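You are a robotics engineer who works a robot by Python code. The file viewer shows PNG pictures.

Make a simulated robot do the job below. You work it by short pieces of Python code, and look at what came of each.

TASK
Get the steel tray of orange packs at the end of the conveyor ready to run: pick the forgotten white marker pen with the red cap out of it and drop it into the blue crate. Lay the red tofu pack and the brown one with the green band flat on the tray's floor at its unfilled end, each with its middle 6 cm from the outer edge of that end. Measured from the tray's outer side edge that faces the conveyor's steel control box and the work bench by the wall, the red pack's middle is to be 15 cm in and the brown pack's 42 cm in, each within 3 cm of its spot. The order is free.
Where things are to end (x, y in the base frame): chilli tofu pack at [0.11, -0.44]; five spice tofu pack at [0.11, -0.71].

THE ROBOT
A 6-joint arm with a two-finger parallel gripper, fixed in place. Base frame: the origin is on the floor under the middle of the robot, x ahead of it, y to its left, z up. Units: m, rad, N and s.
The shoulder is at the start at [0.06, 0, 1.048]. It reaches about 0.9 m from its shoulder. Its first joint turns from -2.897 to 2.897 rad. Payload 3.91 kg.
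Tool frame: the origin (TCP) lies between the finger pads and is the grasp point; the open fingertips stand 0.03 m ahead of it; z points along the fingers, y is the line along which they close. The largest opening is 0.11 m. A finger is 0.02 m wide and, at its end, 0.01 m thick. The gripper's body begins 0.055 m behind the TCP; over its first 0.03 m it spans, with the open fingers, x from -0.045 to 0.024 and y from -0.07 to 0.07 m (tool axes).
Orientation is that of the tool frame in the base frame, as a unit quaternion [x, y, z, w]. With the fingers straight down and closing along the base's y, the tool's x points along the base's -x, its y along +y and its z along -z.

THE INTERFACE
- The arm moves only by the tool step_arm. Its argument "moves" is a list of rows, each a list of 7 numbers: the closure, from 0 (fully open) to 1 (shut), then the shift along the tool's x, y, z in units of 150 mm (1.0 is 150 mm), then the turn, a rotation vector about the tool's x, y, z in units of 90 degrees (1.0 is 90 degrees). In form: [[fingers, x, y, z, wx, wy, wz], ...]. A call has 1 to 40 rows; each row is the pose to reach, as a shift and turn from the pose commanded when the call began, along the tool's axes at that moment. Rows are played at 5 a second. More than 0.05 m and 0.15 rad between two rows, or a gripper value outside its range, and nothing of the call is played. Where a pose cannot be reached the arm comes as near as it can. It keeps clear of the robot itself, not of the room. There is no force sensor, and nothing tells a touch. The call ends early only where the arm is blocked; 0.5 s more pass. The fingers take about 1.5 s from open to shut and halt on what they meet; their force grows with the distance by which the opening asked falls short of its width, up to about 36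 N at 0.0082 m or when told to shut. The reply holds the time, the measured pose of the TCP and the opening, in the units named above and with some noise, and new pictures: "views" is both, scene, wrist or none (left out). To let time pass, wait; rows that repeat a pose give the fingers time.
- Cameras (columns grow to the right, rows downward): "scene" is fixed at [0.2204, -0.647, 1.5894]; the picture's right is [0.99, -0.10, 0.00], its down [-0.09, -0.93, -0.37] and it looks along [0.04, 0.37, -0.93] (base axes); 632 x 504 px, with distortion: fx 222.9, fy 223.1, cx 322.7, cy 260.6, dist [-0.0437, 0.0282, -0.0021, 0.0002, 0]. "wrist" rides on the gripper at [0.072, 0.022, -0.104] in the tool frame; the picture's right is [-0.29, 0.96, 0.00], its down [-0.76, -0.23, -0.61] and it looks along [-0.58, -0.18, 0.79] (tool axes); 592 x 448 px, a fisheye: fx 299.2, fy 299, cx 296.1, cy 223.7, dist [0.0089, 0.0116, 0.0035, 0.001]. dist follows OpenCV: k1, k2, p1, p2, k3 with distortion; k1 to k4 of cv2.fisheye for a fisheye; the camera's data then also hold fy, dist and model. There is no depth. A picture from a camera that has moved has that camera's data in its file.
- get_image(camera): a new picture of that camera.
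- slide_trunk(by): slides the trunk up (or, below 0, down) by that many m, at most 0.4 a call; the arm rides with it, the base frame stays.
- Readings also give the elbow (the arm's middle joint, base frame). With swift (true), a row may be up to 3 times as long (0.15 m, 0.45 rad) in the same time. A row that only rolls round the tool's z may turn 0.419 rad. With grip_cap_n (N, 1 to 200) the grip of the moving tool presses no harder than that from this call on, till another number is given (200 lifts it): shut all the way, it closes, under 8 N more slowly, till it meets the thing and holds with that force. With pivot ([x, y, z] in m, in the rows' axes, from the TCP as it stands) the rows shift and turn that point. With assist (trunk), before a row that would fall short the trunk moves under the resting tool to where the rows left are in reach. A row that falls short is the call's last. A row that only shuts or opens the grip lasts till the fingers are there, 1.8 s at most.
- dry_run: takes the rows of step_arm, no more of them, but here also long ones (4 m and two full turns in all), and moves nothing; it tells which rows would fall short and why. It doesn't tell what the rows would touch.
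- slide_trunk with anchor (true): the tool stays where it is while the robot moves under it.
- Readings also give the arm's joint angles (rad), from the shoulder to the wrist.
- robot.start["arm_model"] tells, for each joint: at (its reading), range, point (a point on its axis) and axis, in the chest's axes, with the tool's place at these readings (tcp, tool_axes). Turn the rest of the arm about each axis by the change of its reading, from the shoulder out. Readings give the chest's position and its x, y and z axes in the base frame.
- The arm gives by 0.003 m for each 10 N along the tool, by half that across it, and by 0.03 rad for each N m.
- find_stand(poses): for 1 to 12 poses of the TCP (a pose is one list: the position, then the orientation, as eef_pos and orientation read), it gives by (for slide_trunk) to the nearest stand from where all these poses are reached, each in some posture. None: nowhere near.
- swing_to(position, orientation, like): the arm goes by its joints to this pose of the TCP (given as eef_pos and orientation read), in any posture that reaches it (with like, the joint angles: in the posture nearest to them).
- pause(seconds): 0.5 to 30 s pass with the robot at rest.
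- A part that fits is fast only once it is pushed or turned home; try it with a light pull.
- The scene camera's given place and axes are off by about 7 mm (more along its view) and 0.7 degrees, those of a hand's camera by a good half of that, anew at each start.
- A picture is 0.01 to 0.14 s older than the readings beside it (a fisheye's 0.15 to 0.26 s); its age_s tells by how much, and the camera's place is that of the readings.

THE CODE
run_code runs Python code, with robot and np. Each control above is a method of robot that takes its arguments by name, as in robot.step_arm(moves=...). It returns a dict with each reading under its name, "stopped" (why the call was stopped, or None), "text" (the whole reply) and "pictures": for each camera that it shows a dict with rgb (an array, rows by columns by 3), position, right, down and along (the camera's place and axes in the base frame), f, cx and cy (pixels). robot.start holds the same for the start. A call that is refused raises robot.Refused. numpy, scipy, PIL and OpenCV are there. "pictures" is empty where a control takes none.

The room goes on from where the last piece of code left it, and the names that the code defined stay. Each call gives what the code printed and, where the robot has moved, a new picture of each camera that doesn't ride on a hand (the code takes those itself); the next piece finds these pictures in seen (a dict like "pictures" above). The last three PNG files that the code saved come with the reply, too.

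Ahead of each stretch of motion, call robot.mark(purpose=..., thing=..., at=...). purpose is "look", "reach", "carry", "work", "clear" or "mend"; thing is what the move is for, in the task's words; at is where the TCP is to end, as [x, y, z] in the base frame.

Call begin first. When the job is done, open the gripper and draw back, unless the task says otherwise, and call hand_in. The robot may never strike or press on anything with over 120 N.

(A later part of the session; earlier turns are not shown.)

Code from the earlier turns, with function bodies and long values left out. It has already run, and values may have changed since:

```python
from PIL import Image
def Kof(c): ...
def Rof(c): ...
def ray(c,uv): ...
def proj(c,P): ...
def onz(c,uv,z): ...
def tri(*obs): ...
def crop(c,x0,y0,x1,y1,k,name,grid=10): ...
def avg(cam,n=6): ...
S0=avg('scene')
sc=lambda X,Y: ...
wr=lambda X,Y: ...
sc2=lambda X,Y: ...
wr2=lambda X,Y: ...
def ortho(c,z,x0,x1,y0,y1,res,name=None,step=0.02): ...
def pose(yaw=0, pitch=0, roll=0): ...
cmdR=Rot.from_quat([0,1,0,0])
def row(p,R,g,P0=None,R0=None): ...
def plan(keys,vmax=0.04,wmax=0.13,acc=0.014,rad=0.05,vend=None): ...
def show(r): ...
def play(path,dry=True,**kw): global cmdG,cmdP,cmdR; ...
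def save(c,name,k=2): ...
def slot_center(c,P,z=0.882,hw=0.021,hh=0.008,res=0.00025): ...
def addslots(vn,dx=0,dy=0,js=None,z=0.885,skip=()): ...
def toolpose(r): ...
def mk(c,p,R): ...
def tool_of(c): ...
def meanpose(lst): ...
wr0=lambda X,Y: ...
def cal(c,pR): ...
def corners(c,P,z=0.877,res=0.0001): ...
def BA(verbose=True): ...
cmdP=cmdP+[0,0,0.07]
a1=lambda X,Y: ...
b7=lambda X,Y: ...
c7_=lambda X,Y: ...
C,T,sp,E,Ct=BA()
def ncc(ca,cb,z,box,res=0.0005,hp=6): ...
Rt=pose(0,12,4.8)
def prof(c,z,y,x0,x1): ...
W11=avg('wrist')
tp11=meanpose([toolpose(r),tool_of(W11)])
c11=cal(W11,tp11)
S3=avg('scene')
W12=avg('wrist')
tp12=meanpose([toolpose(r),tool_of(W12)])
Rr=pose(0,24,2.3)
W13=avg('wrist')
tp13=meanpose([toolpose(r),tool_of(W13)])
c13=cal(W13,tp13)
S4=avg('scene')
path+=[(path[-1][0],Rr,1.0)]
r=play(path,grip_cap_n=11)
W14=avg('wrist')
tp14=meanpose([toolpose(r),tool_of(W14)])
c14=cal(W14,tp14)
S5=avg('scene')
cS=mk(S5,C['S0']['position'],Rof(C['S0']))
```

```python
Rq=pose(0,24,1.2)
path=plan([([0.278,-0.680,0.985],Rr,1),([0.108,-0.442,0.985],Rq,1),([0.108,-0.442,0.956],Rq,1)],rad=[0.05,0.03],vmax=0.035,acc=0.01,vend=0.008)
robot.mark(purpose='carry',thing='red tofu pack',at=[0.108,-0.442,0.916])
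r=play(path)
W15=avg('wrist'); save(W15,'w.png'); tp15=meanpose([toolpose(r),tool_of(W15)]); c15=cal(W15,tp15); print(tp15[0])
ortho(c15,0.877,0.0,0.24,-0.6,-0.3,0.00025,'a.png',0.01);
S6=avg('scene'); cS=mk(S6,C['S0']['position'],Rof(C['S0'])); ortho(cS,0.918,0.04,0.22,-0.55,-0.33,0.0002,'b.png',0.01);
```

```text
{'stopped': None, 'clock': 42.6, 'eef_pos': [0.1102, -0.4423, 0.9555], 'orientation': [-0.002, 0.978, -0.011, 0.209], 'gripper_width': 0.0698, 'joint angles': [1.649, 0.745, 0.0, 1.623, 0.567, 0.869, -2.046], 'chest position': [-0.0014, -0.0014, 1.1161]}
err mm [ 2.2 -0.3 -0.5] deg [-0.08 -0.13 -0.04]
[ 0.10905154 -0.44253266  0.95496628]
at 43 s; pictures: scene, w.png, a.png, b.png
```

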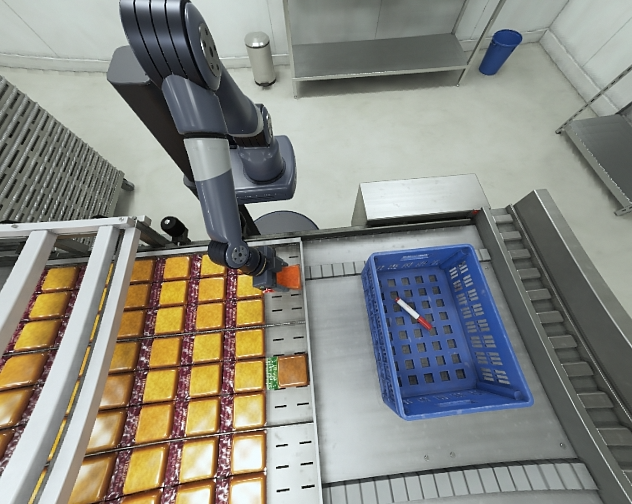

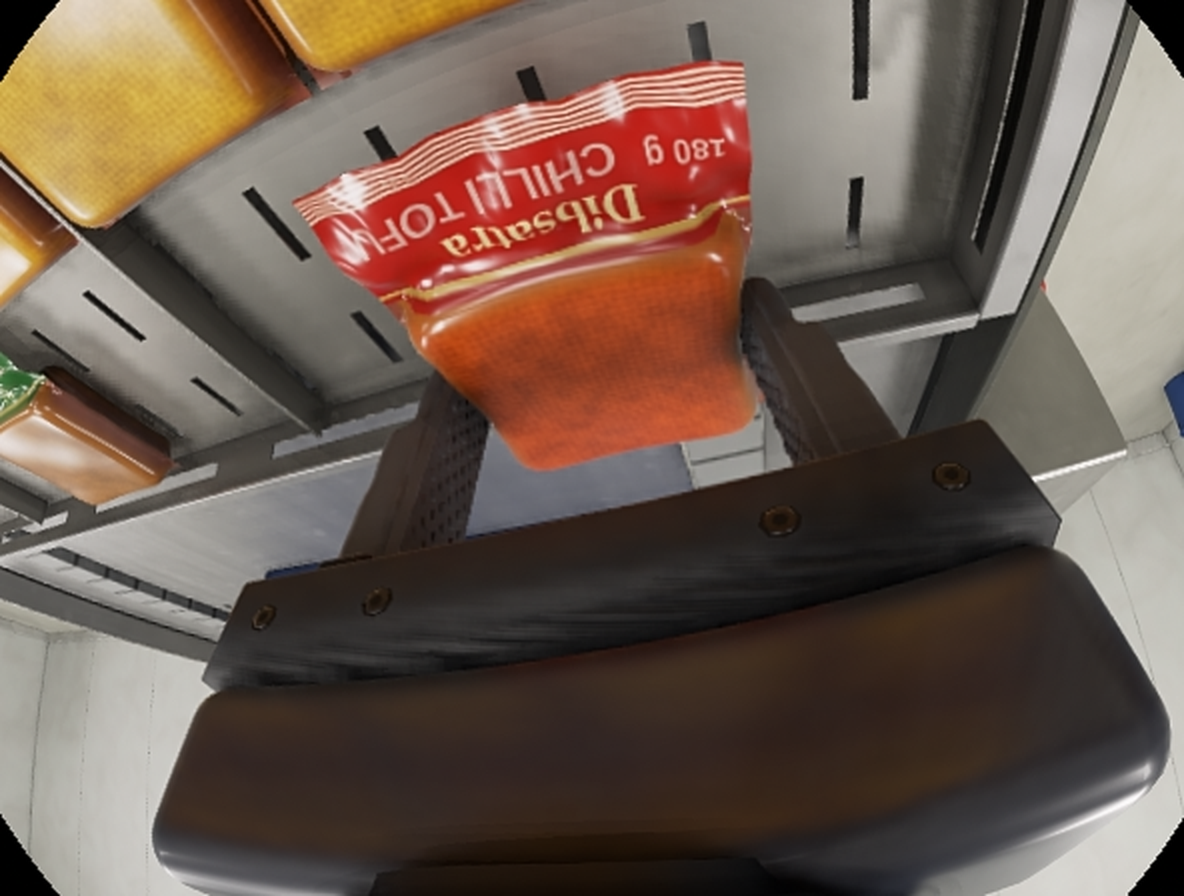

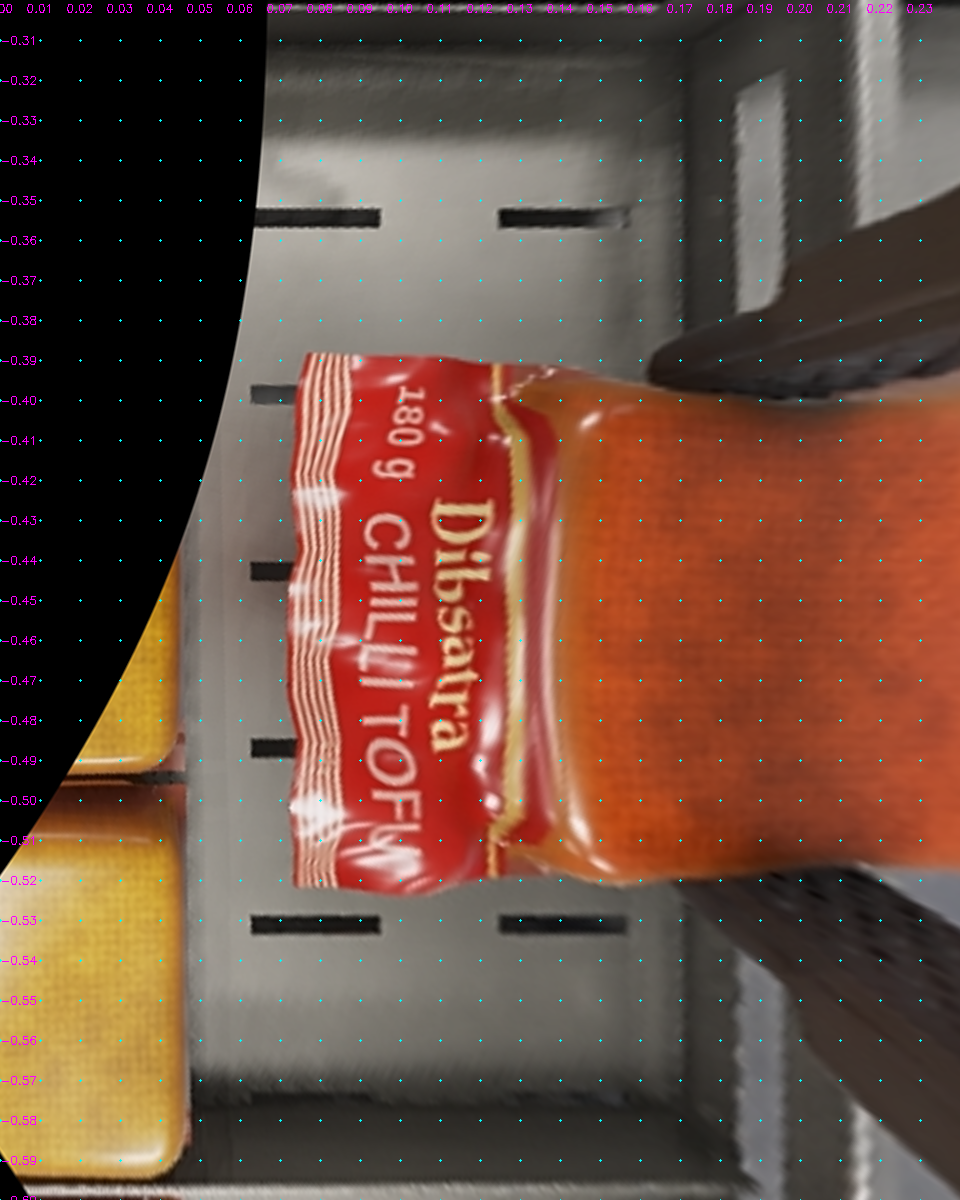

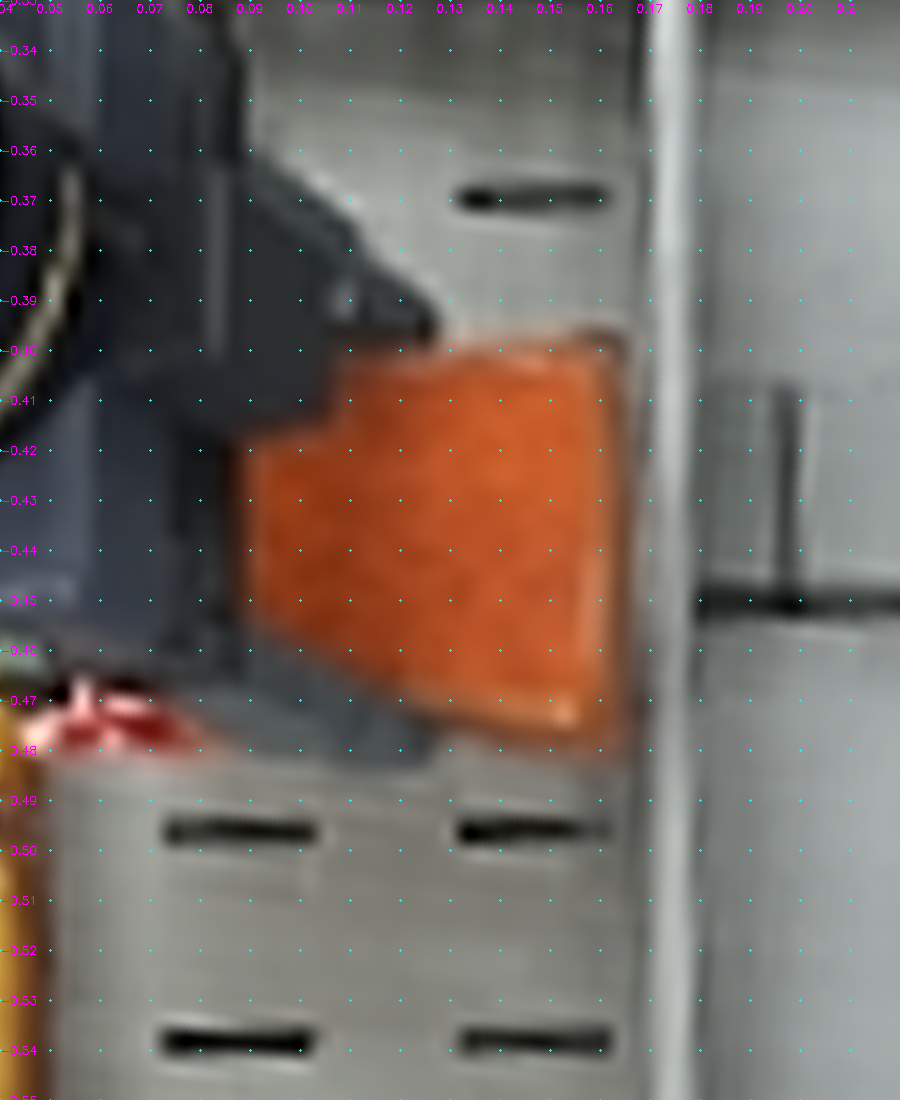

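```python
path=plan([([0.1075,-0.4425,0.93],Rq,1),([0.108,-0.4425,0.9162],Rq,1)],rad=0.005,vmax=0.012,acc=0.006,vend=0.004)
r=play(path)
W16=avg('wrist'); save(W16,'w.png'); tp16=meanpose([toolpose(r),tool_of(W16)]); c16=cal(W16,tp16); print(tp16[0])
ortho(c16,0.889,0.0,0.24,-0.6,-0.3,0.00025,'a.png',0.01);
S7=avg('scene'); cS=mk(S7,C['S0']['position'],Rof(C['S0'])); ortho(cS,0.895,0.0,0.22,-0.55,-0.33,0.0002,'b.png',0.01);
```

```text
{'stopped': None, 'clock': 44.1, 'eef_pos': [0.1071, -0.4425, 0.9172], 'orientation': [-0.001, 0.978, -0.012, 0.21], 'gripper_width': 0.0698, 'joint angles': [1.655, 0.836, 0.0, 1.623, 0.613, 0.796, -2.117], 'chest position': [-0.0015, -0.0014, 1.1161]}
err mm [-0.9  0.   1. ] deg [-0.17 -0.24 -0.17]
[ 0.10706708 -0.44332164  0.91702167]
at 44 s; pictures: scene, w.png, a.png, b.png
```

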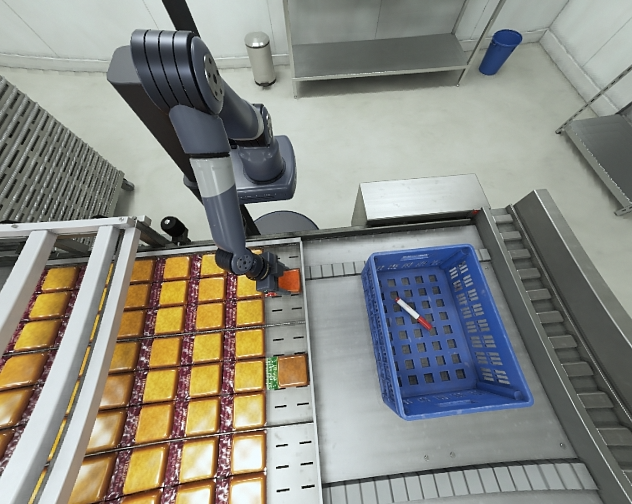

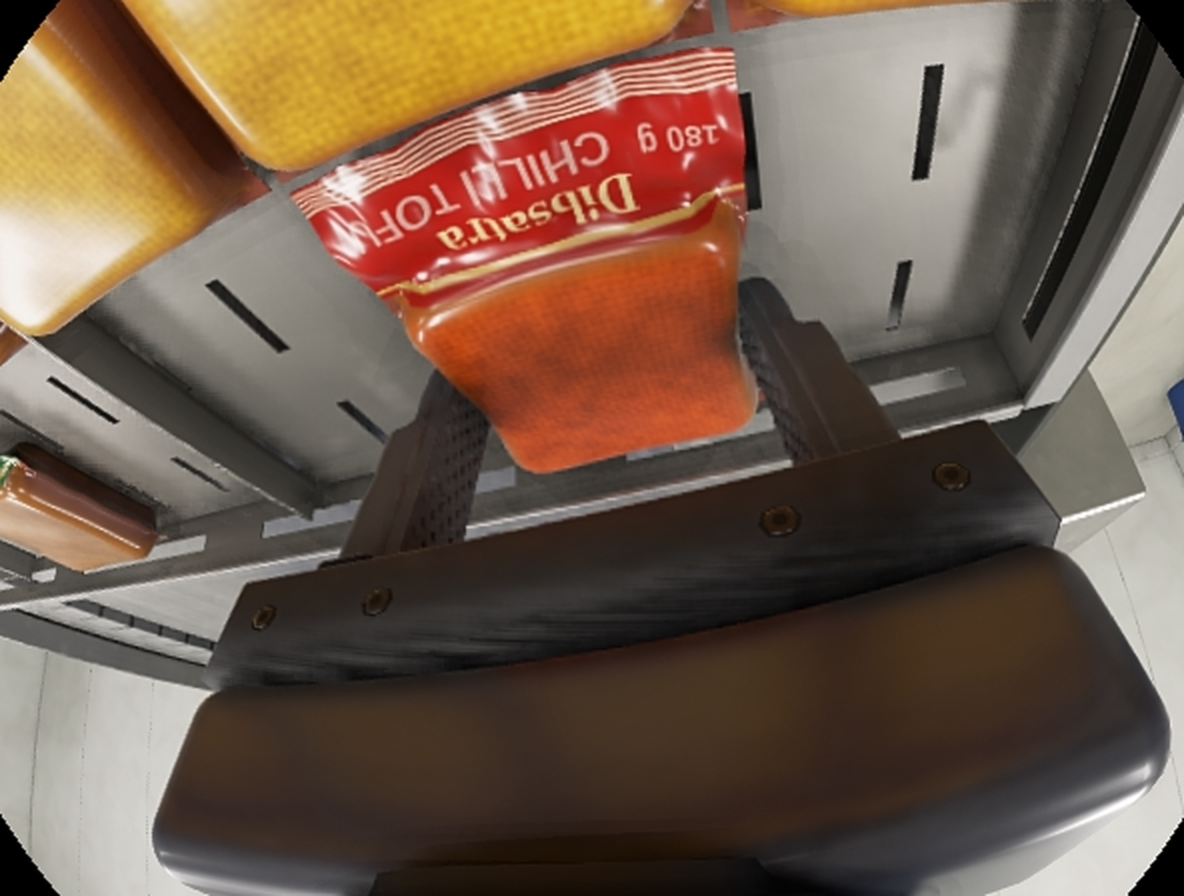

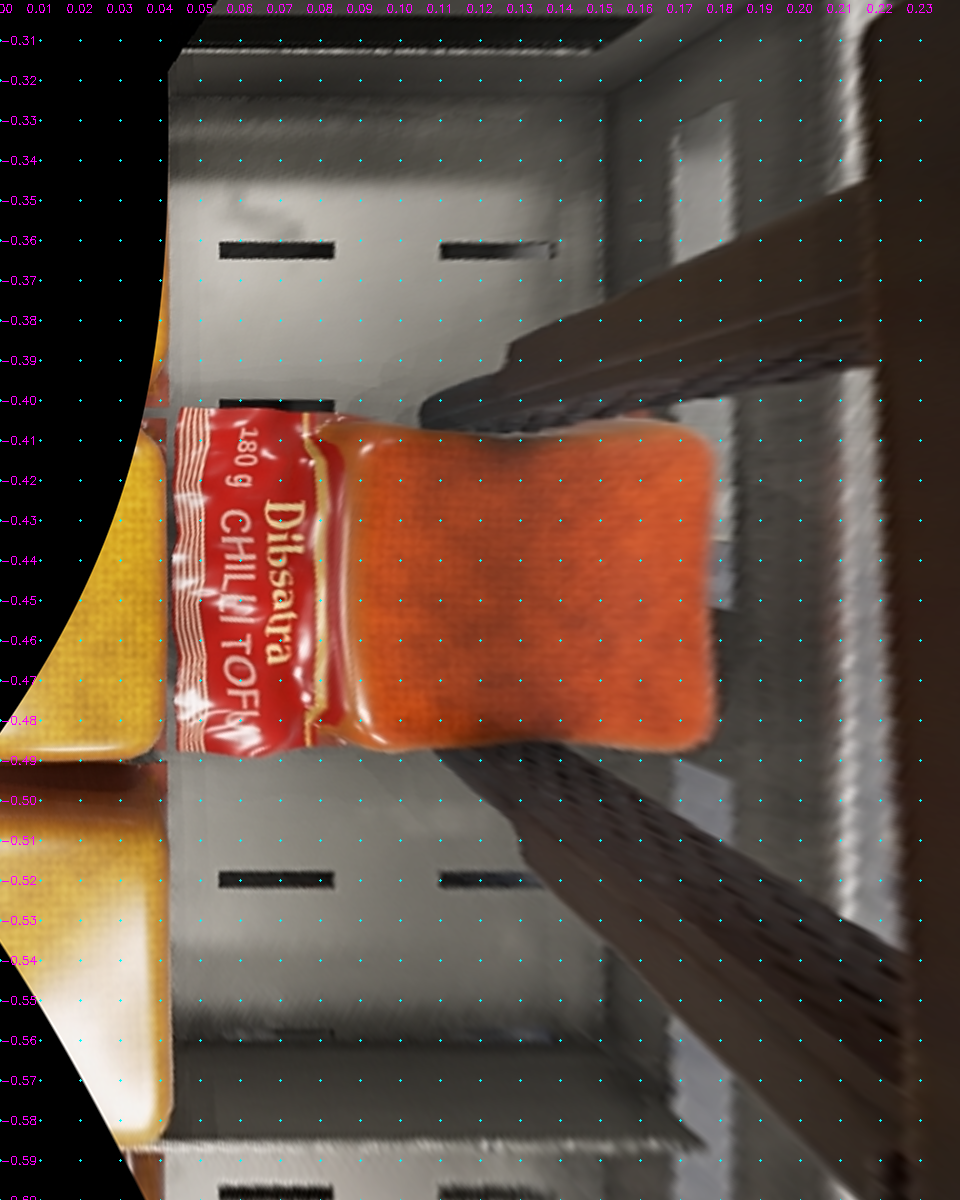

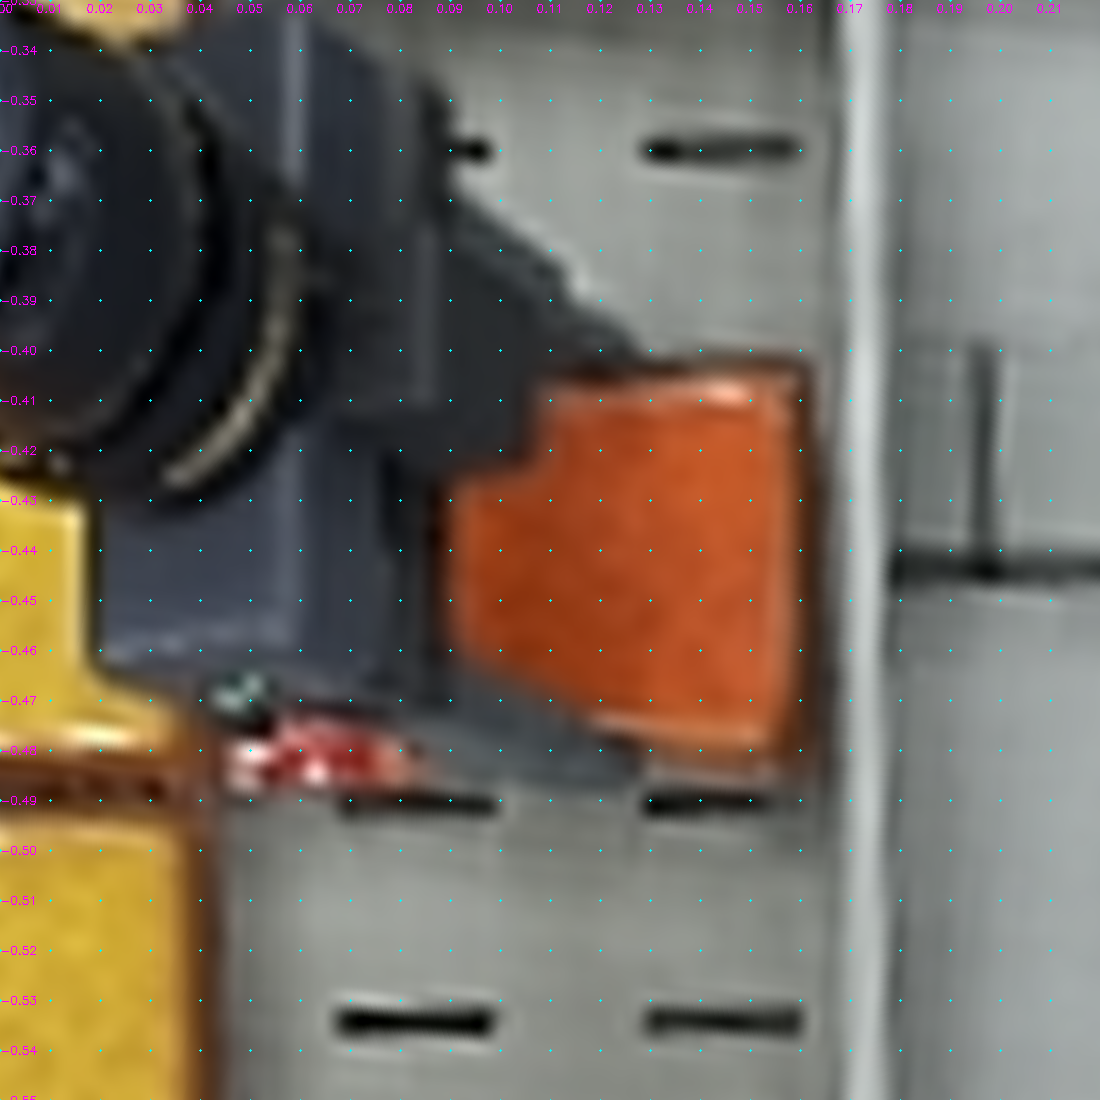

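```python
robot.mark(purpose='clear',thing='red tofu pack',at=[0.11,-0.36,1.12])
r=play([(cmdP.copy(),cmdR,0.0)])
W17=avg('wrist'); tp17=meanpose([toolpose(r),tool_of(W17),tp16]); c17=cal(W17,tp17); save(W17,'c.png')
r=play(plan([([0.106,-0.4425,1.02],Rq,0),([0.11,-0.36,1.12],pose(0,10),0)],rad=0.05))
W18=avg('wrist'); tp18=meanpose([toolpose(r),tool_of(W18)]); c18=cal(W18,tp18); save(W18,'w.png')
S8=avg('scene'); cS=mk(S8,C['S0']['position'],Rof(C['S0'])); ortho(cS,0.889,-0.12,0.7,-0.88,-0.26,0.0006,'b.png',0.04);
```

```text
{'stopped': None, 'clock': 45.1, 'eef_pos': [0.1073, -0.4421, 0.9176], 'orientation': [-0.002, 0.978, -0.011, 0.208], 'gripper_width': 0.1101, 'joint angles': [1.651, 0.834, 0.0, 1.625, 0.607, 0.794, -2.11], 'chest position': [-0.0015, -0.0013, 1.1161]}
err mm [-0.7  0.4  1.4] deg [-0.08 -0.01 -0.04]
{'stopped': None, 'clock': 48.1, 'eef_pos': [0.1106, -0.3596, 1.1197], 'orientation': [0.0, 0.996, -0.001, 0.085], 'gripper_width': 0.1101, 'joint angles': [1.529, 0.248, 0.0, 1.712, 0.185, 1.176, -1.599], 'chest position': [-0.001, -0.0, 1.1166]}
err mm [ 0.6  0.4 -0.3] deg [-0.11  0.24 -0.01]
at 48 s; pictures: scene, c.png, w.png, b.png
```

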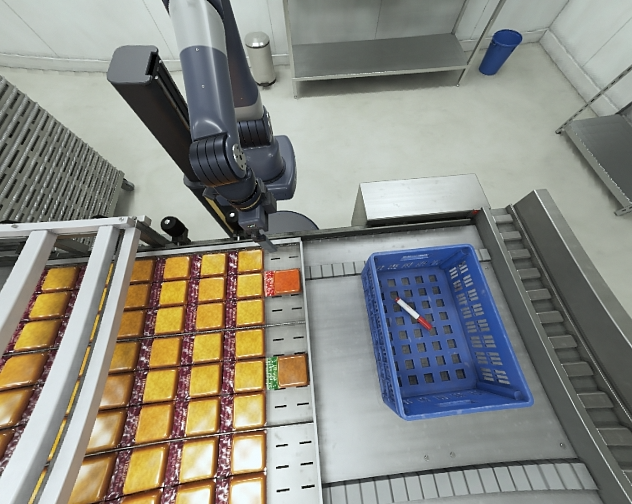

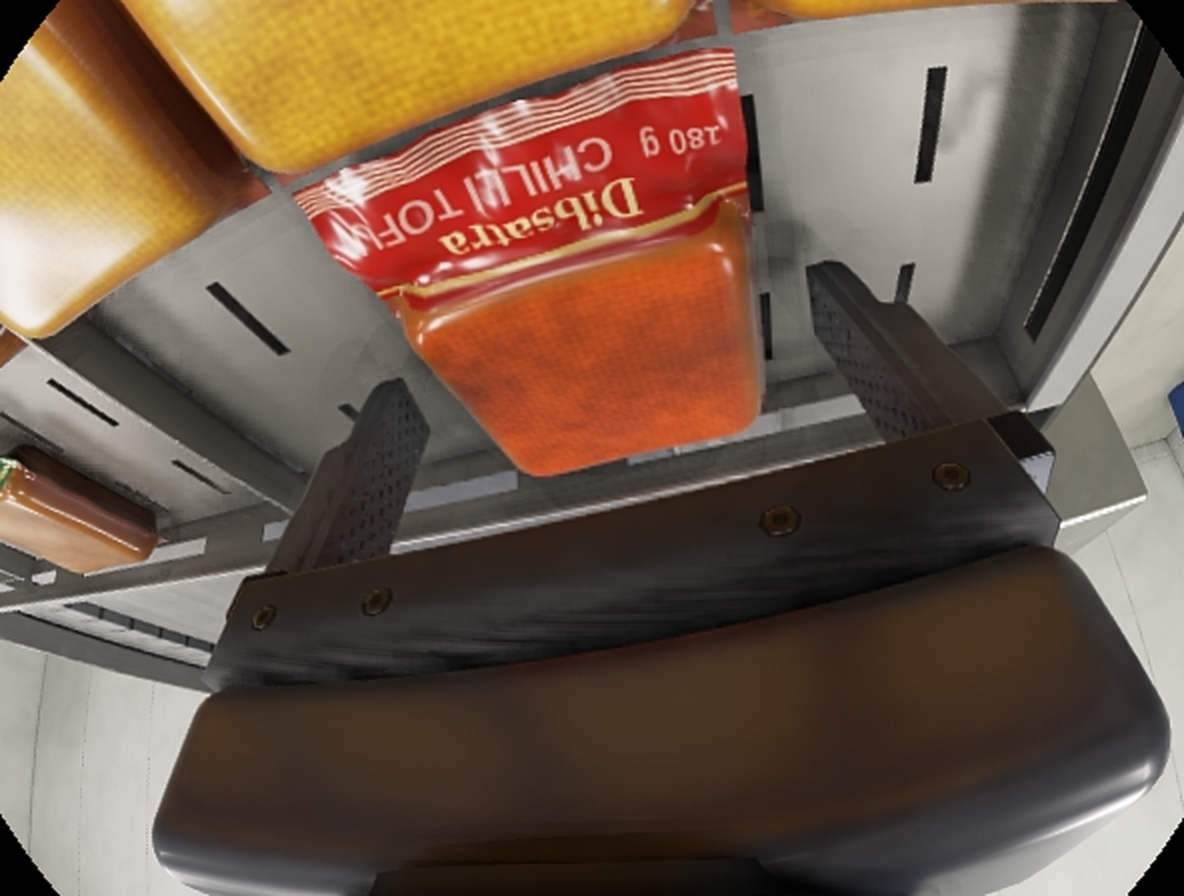

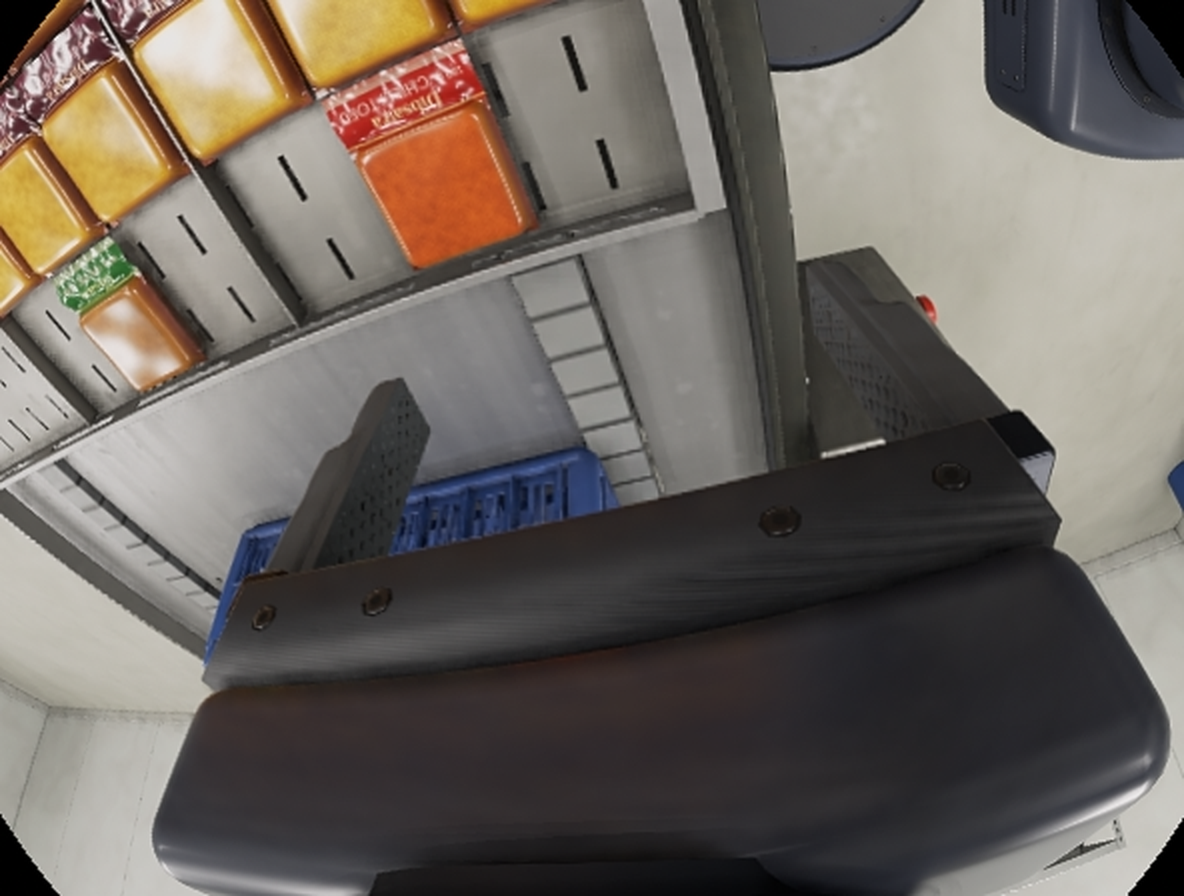

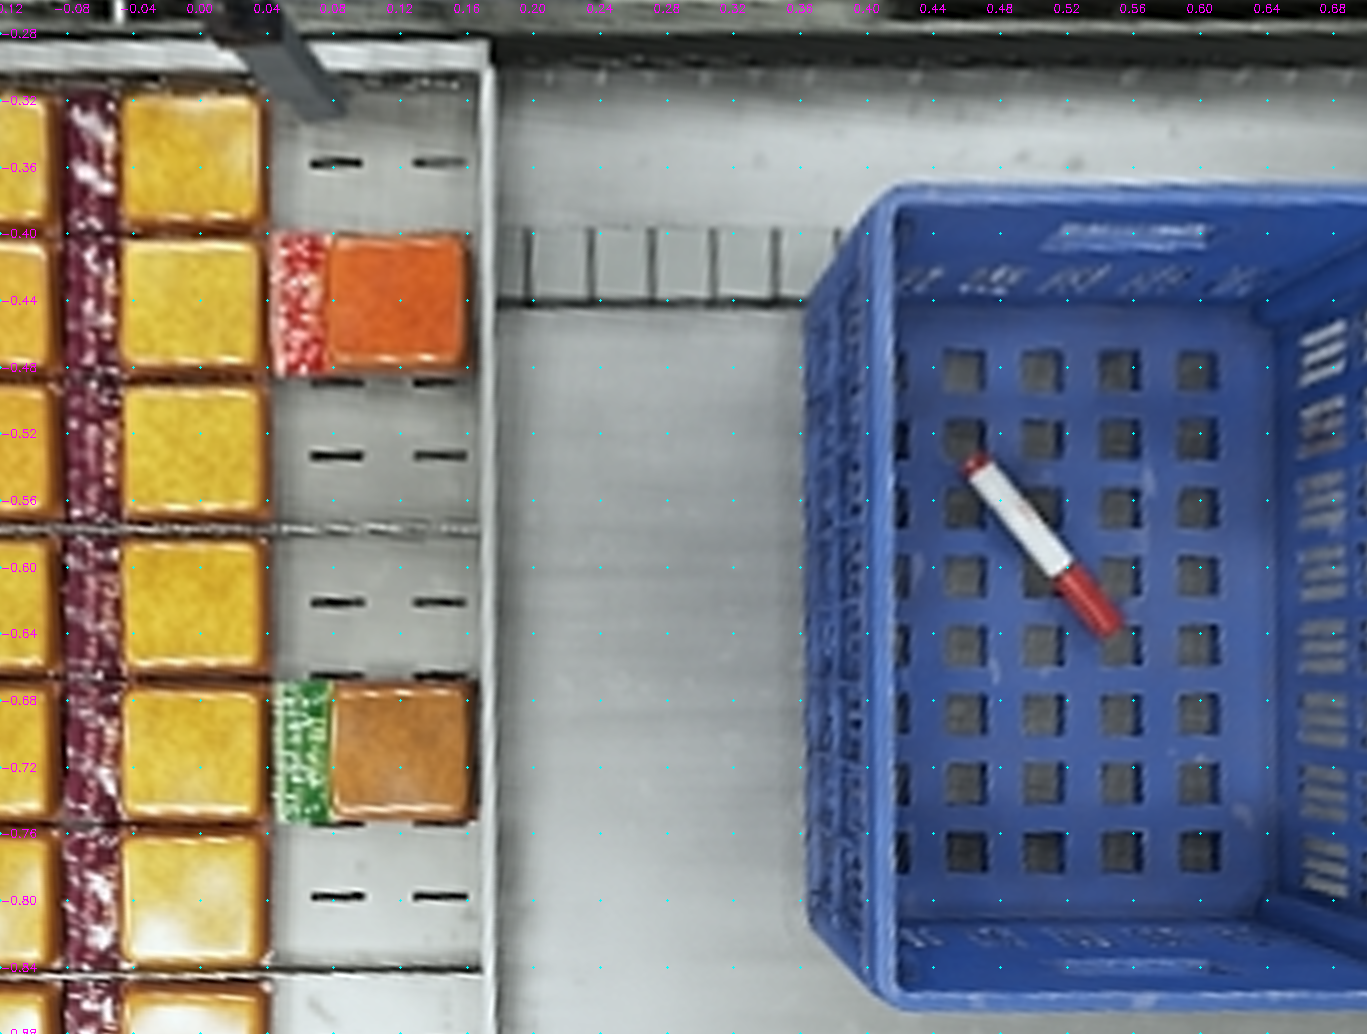

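```python
d=np.abs(S8['rgb'].astype(int)-S0['rgb']).max(2).clip(0,85)*3
Image.fromarray(d.astype(np.uint8)).resize((1264,1008)).save('a.png')
zs=np.arange(0.885,0.925,0.001)
for nm,ca,cb,box in [('red near',c17,c18,(0.092,0.12,-0.472,-0.416)),('red far',c17,c18,(0.12,0.148,-0.472,-0.416))]:
    v=[ncc(ca,cb,z,box,hp=10) for z in zs]; print(nm,zs[np.argmax(v)].round(3),round(max(v),2))
c12=cal(W12,tp12)
for nm,box in [('brown +y',(0.095,0.148,-0.71,-0.682)),('brown -y',(0.095,0.148,-0.738,-0.71))]:
    v=[ncc(c12,cS,z,box,hp=14) for z in zs]; print(nm,zs[np.argmax(v)].round(3),round(max(v),2))
ortho(c18,0.889,0.0,0.24,-0.8,-0.27,0.0004,'b.png',0.02);
```

```text
red near 0.902 0.77
red far 0.902 0.82
brown +y 0.903 0.53
brown -y 0.902 0.32
at 48 s; pictures: a.png, b.png
```

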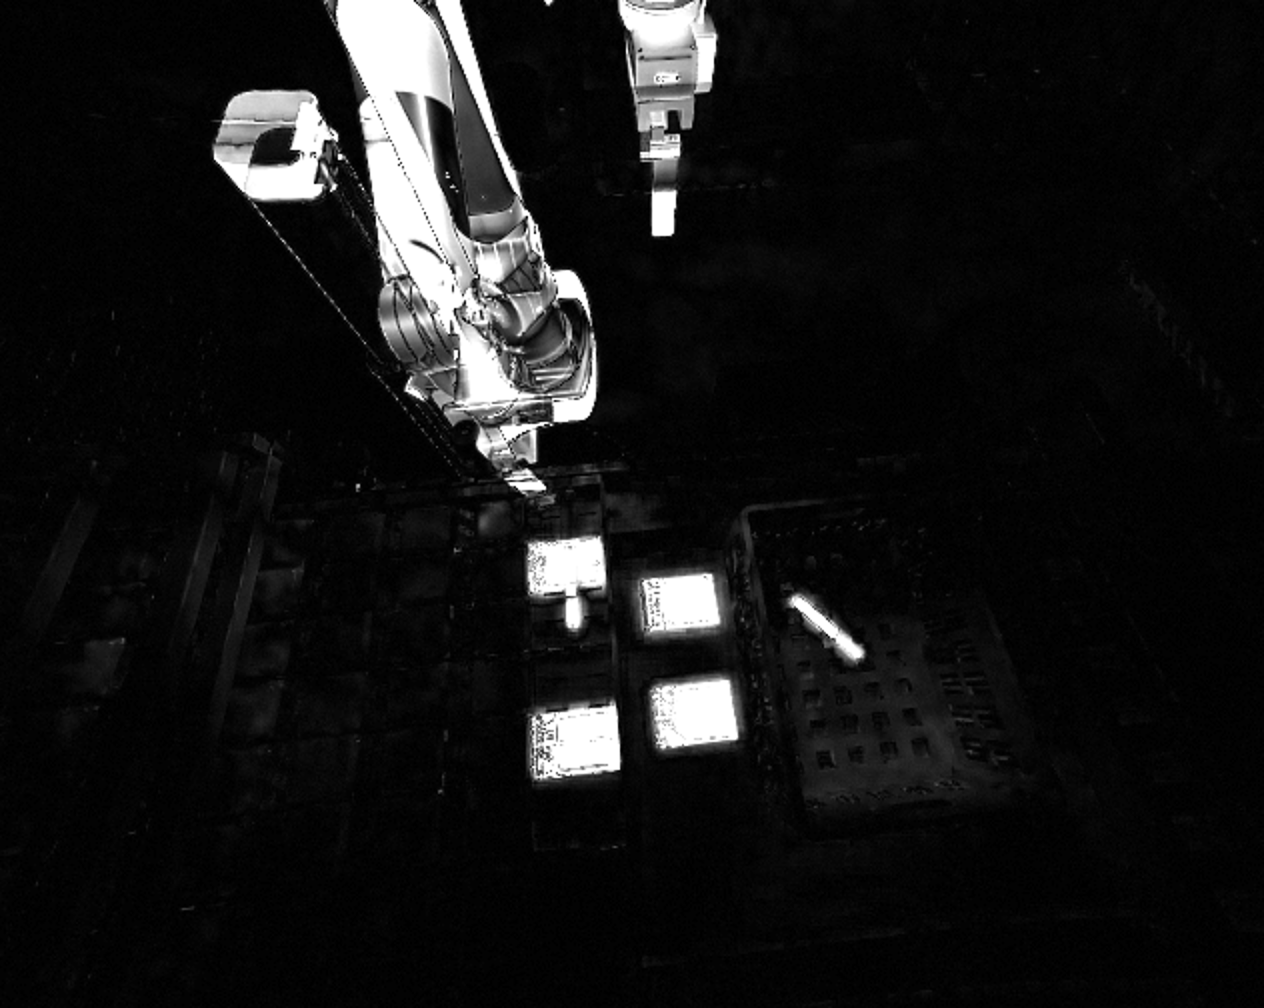

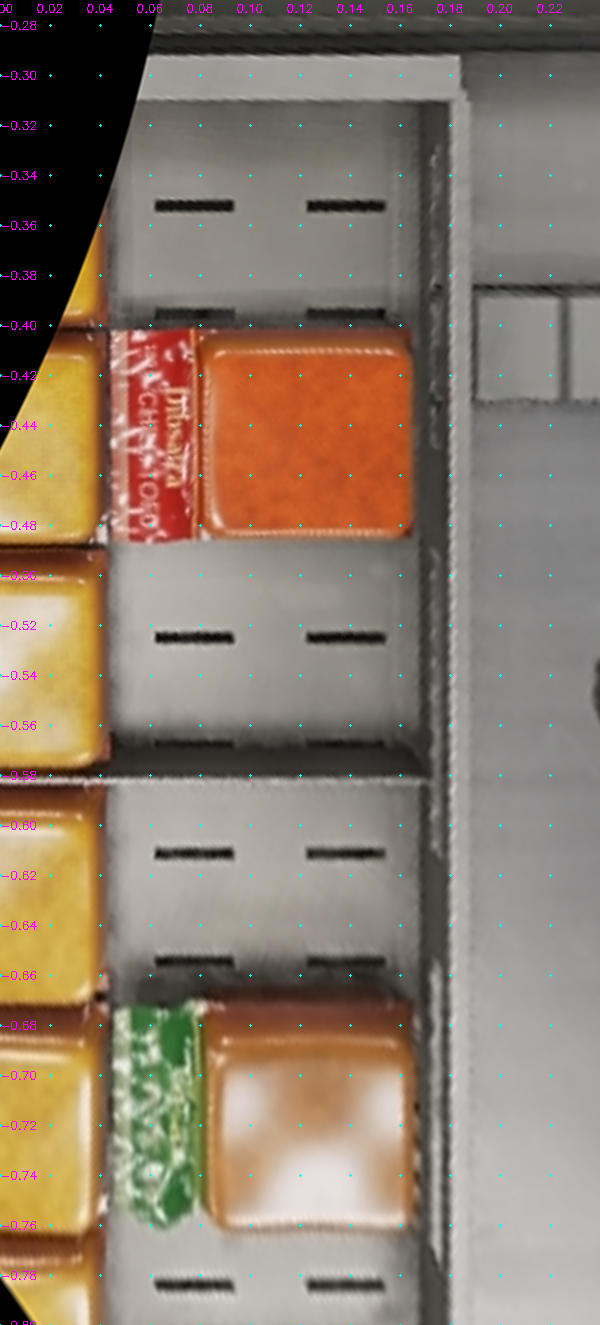

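Request:
hand_in()

```text
Handed in.
```

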